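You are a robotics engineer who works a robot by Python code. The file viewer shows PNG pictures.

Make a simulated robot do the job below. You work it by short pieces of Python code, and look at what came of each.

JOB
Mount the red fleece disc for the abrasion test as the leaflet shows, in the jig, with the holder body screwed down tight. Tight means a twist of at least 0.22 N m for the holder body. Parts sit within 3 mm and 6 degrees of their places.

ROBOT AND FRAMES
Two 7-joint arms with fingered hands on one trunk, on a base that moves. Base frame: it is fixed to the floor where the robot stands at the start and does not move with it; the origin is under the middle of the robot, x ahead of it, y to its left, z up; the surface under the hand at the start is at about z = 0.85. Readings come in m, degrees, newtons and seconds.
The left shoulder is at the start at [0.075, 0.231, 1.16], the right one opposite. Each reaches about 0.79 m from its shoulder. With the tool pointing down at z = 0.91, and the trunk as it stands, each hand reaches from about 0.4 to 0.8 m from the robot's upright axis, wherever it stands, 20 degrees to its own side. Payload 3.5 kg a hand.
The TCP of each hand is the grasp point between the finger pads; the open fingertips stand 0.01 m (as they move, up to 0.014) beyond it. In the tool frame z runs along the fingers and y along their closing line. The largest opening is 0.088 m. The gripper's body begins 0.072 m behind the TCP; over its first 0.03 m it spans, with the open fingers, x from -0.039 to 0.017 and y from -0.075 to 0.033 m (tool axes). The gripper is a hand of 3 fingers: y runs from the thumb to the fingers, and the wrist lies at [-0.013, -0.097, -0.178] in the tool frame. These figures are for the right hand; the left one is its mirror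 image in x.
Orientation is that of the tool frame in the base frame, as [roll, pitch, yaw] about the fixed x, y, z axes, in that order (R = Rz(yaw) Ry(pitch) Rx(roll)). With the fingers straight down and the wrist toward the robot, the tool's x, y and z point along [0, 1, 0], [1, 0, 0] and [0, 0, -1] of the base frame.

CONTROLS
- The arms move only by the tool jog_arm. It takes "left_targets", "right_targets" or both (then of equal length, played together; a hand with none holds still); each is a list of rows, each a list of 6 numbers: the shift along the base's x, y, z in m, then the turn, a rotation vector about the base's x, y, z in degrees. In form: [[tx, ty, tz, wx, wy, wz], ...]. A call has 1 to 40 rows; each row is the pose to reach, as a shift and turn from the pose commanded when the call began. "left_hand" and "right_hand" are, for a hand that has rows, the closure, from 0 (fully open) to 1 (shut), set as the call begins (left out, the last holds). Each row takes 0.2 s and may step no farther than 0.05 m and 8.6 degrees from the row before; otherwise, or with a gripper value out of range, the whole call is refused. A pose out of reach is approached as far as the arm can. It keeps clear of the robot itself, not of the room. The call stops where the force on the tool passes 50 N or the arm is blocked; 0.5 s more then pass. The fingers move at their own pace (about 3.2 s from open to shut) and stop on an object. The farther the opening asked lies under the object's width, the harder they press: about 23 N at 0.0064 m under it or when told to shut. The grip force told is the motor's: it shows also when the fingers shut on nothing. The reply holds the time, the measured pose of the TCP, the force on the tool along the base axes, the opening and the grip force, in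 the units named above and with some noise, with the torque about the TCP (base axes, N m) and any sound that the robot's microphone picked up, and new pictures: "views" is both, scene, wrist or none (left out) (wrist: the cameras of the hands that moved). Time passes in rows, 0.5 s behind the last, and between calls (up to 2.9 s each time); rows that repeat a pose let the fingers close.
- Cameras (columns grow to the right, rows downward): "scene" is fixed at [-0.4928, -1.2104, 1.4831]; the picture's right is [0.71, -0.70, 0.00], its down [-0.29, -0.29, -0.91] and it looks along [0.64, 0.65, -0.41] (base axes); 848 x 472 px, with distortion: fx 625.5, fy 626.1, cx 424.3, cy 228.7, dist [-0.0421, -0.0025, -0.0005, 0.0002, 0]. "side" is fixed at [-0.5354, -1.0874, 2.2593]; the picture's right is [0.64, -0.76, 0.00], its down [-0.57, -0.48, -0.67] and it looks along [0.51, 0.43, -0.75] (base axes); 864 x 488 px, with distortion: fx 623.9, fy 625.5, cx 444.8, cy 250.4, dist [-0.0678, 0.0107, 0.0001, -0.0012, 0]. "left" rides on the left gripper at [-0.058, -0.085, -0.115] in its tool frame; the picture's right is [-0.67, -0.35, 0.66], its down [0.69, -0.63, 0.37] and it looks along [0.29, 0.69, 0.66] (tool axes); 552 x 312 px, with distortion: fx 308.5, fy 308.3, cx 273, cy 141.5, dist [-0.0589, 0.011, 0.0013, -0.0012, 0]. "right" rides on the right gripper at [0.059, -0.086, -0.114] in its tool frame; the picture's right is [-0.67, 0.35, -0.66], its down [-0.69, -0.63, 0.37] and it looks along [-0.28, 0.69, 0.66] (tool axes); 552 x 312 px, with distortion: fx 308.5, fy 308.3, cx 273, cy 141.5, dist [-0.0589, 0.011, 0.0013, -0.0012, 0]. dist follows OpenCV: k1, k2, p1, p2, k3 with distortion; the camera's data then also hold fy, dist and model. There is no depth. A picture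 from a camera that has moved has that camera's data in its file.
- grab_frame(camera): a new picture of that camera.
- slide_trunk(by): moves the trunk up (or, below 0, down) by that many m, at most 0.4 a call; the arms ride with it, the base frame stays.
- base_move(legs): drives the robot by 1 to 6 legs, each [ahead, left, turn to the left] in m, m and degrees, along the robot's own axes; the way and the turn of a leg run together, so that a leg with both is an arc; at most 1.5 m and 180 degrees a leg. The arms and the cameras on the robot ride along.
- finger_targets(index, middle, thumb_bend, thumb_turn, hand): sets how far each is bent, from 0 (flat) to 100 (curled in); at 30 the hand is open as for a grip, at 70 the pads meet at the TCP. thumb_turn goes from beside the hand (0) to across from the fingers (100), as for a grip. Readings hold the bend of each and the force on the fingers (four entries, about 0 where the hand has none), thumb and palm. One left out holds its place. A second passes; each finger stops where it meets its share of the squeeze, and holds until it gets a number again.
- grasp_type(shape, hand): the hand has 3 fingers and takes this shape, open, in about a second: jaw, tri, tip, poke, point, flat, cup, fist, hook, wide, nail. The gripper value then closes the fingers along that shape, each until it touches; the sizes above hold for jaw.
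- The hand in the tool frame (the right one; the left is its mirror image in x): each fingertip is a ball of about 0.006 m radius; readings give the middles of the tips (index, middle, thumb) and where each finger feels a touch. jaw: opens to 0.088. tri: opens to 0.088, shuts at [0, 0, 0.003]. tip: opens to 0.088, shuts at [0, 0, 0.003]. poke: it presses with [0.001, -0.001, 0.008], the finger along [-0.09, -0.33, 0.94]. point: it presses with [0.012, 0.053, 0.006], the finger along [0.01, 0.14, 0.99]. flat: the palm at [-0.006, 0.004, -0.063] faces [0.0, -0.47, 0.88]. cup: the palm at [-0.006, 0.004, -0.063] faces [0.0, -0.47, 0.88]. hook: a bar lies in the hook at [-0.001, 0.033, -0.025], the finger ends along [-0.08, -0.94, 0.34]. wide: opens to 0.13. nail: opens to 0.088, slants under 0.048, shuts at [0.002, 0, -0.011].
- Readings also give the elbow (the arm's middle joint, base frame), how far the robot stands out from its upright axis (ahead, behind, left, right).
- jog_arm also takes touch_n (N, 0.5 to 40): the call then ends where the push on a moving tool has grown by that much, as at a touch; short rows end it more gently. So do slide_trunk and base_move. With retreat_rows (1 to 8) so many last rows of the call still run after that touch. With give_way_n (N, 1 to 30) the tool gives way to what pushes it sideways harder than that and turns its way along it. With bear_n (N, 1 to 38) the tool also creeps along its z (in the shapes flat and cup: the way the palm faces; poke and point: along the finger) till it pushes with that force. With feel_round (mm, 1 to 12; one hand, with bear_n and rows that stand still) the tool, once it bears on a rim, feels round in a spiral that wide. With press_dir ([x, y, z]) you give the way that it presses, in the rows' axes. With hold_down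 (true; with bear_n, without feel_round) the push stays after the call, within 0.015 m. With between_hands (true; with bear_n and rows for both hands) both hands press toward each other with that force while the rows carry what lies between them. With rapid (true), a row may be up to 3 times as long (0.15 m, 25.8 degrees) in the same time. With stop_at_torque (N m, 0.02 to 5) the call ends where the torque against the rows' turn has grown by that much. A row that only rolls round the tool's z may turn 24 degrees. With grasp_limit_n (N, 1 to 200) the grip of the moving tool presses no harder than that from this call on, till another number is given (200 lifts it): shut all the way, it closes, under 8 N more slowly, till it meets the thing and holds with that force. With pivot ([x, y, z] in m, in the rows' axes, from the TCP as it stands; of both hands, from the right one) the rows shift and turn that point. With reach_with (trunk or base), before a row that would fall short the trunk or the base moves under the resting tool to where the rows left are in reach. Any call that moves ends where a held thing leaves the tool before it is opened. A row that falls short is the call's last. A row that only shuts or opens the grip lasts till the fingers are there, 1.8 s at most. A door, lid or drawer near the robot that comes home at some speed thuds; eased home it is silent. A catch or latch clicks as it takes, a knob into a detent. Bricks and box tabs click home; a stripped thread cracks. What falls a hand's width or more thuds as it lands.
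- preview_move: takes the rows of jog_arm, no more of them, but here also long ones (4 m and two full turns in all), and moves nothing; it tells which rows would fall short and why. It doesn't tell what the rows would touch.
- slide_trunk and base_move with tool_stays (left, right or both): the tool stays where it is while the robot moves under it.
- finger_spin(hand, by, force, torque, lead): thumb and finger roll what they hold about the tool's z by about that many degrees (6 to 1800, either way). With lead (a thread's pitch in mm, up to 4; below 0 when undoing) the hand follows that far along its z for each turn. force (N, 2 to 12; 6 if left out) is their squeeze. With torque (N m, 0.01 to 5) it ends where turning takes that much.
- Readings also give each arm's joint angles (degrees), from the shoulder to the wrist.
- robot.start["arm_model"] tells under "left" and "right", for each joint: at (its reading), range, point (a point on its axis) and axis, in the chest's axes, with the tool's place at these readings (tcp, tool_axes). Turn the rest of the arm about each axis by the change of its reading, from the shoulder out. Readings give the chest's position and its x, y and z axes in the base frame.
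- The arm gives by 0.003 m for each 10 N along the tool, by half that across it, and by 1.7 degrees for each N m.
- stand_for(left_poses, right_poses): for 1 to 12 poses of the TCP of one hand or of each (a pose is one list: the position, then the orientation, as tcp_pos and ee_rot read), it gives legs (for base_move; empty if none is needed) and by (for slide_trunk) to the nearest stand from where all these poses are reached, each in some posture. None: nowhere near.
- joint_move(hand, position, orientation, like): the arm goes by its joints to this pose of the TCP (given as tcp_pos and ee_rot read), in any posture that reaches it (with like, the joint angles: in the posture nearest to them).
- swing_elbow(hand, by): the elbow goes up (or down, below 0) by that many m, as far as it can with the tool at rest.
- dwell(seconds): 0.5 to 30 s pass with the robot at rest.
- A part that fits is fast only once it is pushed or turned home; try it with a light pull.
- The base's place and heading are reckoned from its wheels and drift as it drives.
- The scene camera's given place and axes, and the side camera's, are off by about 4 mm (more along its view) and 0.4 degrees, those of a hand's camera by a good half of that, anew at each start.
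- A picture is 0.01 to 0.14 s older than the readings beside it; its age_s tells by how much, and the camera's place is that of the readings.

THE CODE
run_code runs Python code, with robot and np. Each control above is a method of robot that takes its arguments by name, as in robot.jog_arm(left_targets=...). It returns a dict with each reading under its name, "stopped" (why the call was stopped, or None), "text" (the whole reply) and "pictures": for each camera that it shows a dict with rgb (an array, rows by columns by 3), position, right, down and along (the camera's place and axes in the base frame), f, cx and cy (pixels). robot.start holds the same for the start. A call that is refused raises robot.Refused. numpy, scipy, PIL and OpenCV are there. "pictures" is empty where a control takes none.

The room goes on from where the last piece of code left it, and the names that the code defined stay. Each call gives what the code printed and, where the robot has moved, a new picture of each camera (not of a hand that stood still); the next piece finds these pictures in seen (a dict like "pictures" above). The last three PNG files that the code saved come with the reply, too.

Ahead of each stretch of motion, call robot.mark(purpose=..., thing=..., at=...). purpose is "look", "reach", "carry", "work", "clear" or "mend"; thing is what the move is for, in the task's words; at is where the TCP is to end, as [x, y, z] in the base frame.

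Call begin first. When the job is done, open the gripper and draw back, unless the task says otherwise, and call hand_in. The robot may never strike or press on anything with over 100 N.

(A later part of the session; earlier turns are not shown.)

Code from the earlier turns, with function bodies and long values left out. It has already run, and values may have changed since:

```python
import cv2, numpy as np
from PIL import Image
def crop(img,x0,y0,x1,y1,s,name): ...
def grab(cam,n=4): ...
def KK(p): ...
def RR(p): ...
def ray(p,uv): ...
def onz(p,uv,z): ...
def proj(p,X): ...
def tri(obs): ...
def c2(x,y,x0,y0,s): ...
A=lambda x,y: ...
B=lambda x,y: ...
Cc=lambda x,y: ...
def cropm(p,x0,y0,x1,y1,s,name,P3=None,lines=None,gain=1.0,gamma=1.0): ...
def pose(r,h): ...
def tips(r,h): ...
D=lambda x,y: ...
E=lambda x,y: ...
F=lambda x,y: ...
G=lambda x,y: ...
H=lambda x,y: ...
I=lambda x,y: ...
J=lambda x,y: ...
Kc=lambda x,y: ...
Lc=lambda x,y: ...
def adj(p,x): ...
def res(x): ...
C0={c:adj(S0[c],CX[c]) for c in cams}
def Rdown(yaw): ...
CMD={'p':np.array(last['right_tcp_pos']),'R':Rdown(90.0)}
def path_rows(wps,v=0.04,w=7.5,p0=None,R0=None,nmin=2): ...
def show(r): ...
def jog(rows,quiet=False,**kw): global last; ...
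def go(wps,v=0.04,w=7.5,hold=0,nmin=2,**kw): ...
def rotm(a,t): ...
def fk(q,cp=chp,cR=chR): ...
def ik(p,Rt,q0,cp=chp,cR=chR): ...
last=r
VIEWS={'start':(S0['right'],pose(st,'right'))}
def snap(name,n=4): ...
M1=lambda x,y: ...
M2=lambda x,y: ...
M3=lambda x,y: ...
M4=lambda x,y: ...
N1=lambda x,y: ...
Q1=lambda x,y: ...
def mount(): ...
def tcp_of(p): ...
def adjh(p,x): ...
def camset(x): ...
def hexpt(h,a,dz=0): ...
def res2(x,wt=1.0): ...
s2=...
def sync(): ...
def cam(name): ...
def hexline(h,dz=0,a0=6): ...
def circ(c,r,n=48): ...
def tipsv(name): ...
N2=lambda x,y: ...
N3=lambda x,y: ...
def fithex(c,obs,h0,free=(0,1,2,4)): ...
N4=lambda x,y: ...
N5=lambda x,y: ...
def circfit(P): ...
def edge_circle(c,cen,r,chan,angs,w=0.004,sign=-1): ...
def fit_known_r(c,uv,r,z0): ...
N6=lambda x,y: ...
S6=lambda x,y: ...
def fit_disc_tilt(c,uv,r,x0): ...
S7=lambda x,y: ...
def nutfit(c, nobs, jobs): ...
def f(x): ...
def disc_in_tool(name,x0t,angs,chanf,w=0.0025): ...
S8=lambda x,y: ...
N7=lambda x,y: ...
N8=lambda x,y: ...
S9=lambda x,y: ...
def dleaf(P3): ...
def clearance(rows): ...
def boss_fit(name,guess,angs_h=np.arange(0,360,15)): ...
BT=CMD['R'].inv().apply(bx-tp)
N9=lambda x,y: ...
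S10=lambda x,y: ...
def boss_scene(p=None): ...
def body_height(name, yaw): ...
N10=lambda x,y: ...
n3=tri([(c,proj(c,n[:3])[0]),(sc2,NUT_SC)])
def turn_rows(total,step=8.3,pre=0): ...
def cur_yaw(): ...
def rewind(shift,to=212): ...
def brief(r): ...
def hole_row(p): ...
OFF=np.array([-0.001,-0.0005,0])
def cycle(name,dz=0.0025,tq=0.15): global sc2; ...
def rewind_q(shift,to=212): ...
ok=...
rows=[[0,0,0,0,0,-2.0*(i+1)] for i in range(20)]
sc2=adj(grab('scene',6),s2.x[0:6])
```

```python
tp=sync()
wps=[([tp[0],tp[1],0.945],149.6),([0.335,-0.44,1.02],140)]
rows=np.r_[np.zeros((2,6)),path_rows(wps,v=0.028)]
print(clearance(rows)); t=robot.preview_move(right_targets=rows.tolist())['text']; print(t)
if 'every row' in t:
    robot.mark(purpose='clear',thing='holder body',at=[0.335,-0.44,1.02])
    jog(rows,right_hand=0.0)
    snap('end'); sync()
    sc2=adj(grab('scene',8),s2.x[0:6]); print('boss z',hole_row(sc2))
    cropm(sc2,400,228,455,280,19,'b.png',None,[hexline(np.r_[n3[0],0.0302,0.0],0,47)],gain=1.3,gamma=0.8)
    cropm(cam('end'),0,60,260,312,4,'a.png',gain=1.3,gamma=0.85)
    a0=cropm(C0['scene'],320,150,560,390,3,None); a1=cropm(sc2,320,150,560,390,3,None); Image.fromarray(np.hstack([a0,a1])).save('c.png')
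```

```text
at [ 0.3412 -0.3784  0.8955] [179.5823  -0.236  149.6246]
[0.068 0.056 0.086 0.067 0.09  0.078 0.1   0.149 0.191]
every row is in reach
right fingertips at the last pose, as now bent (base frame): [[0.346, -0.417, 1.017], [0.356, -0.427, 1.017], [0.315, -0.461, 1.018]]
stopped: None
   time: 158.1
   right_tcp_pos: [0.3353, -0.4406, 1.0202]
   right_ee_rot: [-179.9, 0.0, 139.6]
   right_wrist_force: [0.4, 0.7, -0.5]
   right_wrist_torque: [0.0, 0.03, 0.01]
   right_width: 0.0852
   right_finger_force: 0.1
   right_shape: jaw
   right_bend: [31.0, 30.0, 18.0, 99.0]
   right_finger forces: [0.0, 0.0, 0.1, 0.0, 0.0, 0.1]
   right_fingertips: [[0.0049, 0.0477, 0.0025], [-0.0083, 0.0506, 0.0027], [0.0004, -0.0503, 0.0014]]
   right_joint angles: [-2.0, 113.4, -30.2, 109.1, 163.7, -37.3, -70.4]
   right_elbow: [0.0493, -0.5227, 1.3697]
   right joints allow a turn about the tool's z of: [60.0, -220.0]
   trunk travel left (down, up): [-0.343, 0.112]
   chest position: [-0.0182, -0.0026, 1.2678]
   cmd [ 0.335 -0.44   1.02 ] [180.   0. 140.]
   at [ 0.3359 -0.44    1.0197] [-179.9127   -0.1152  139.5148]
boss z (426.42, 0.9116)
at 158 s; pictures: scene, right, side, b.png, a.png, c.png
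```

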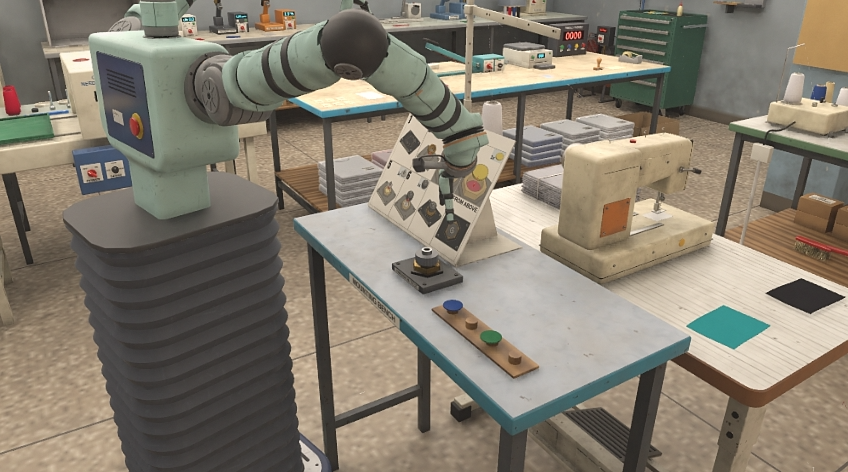

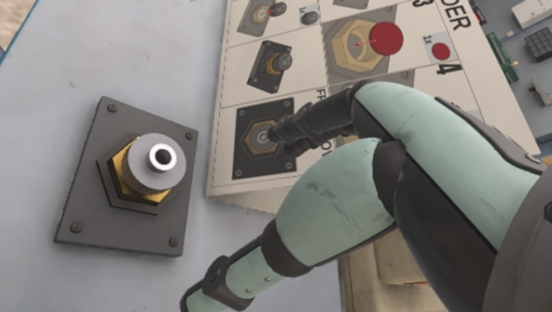

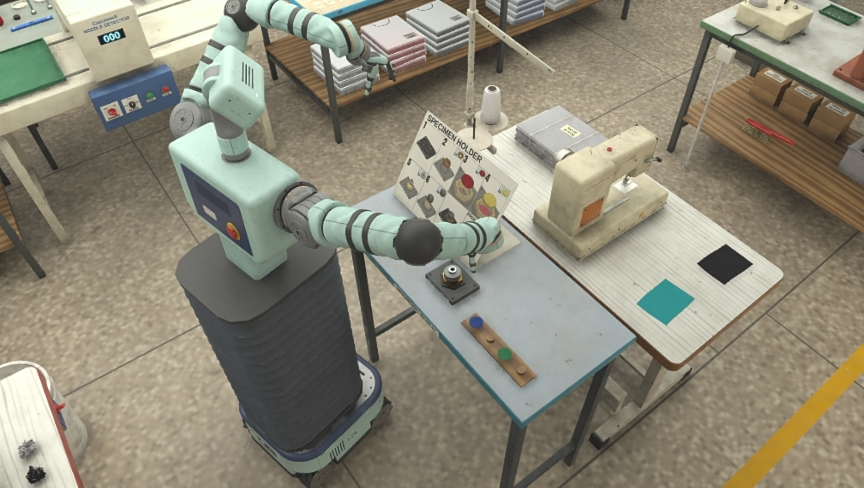

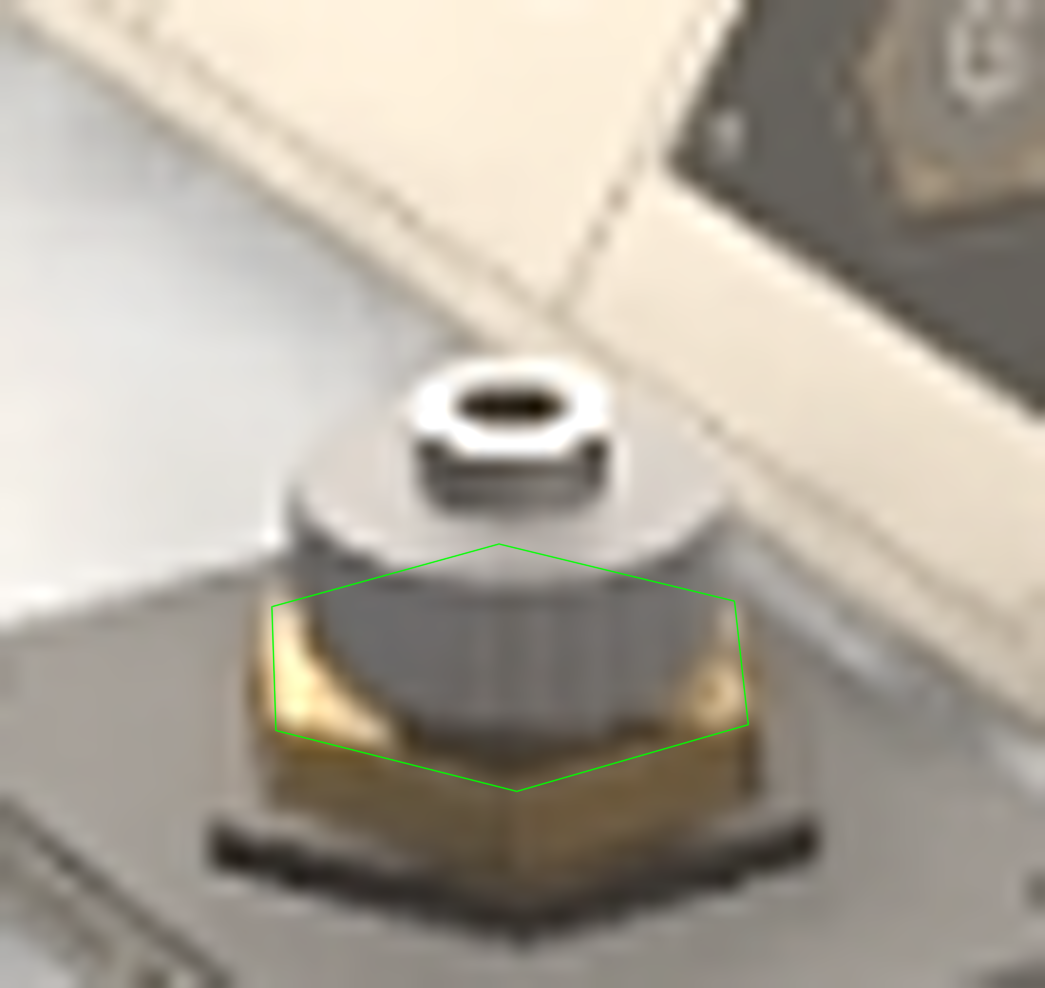

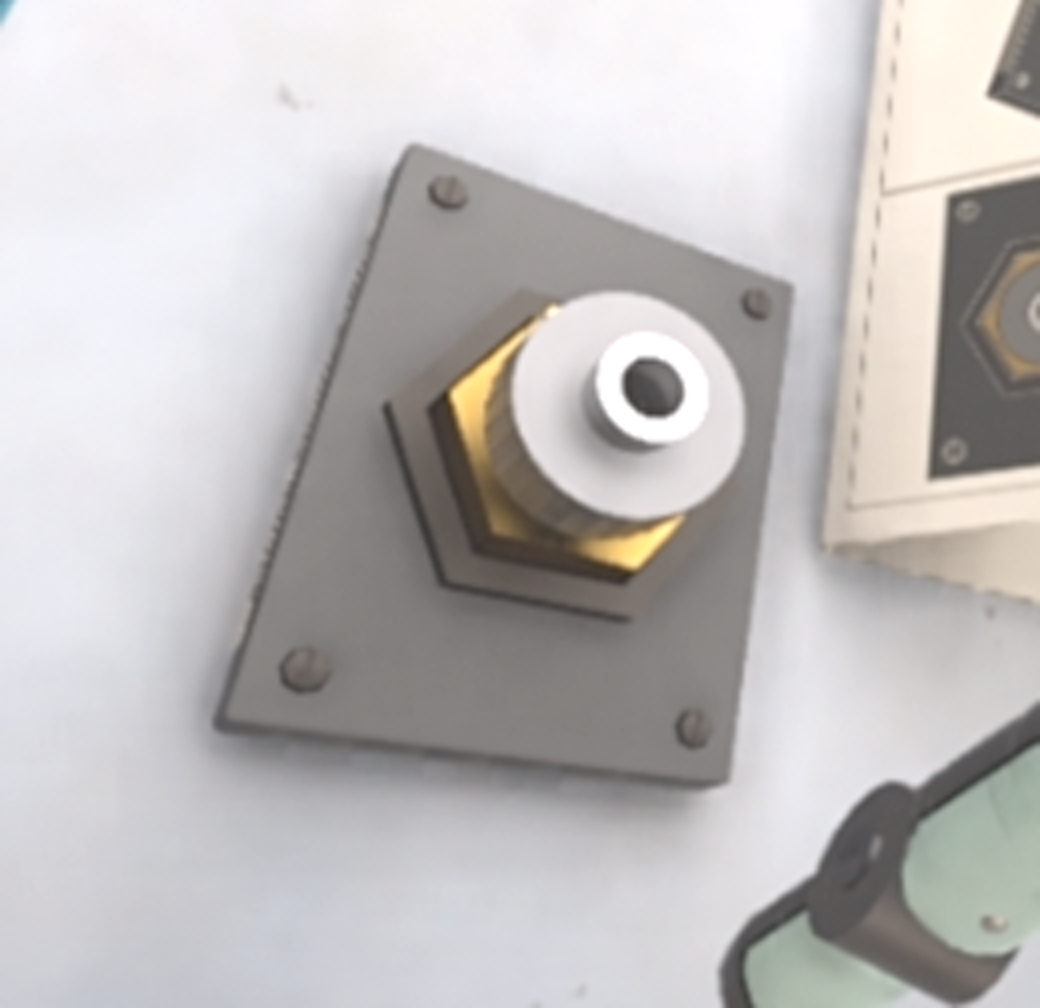

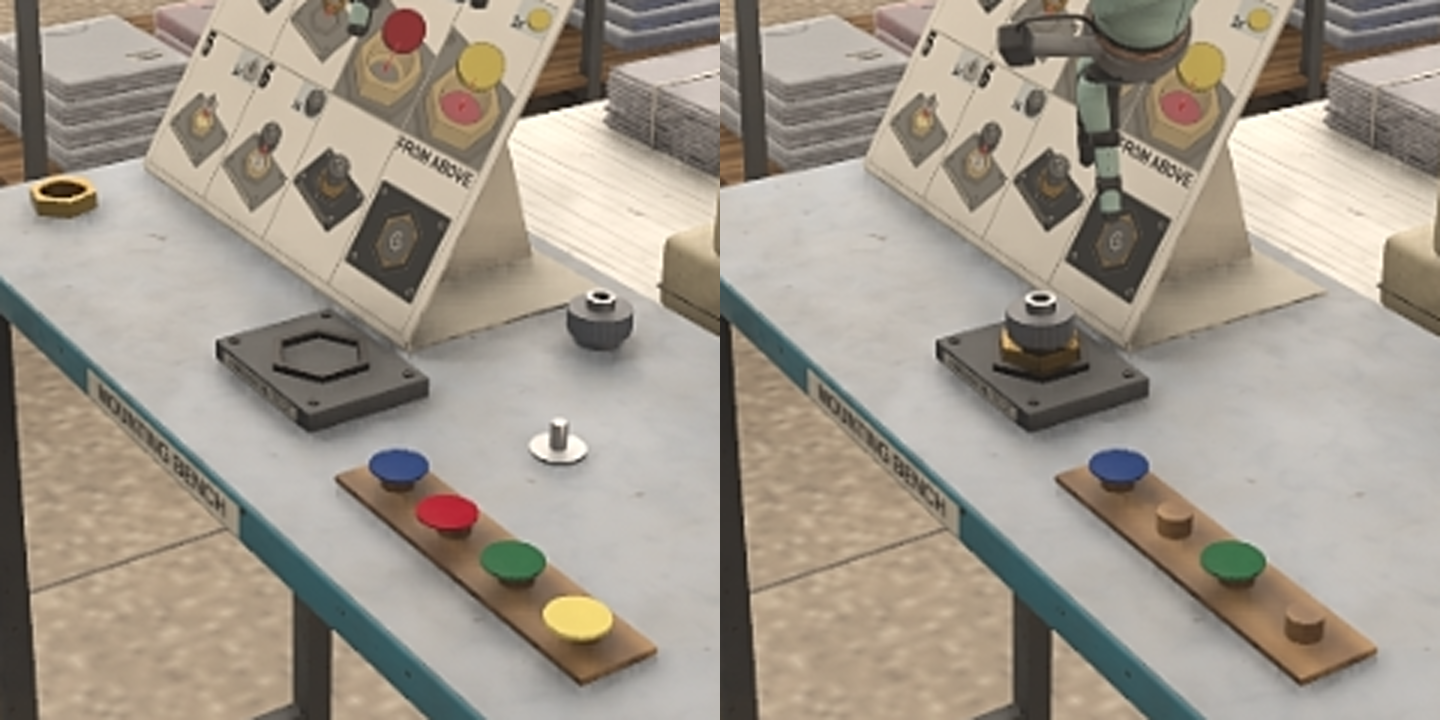

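Request:
hand_in()

```text
Handed in.
```

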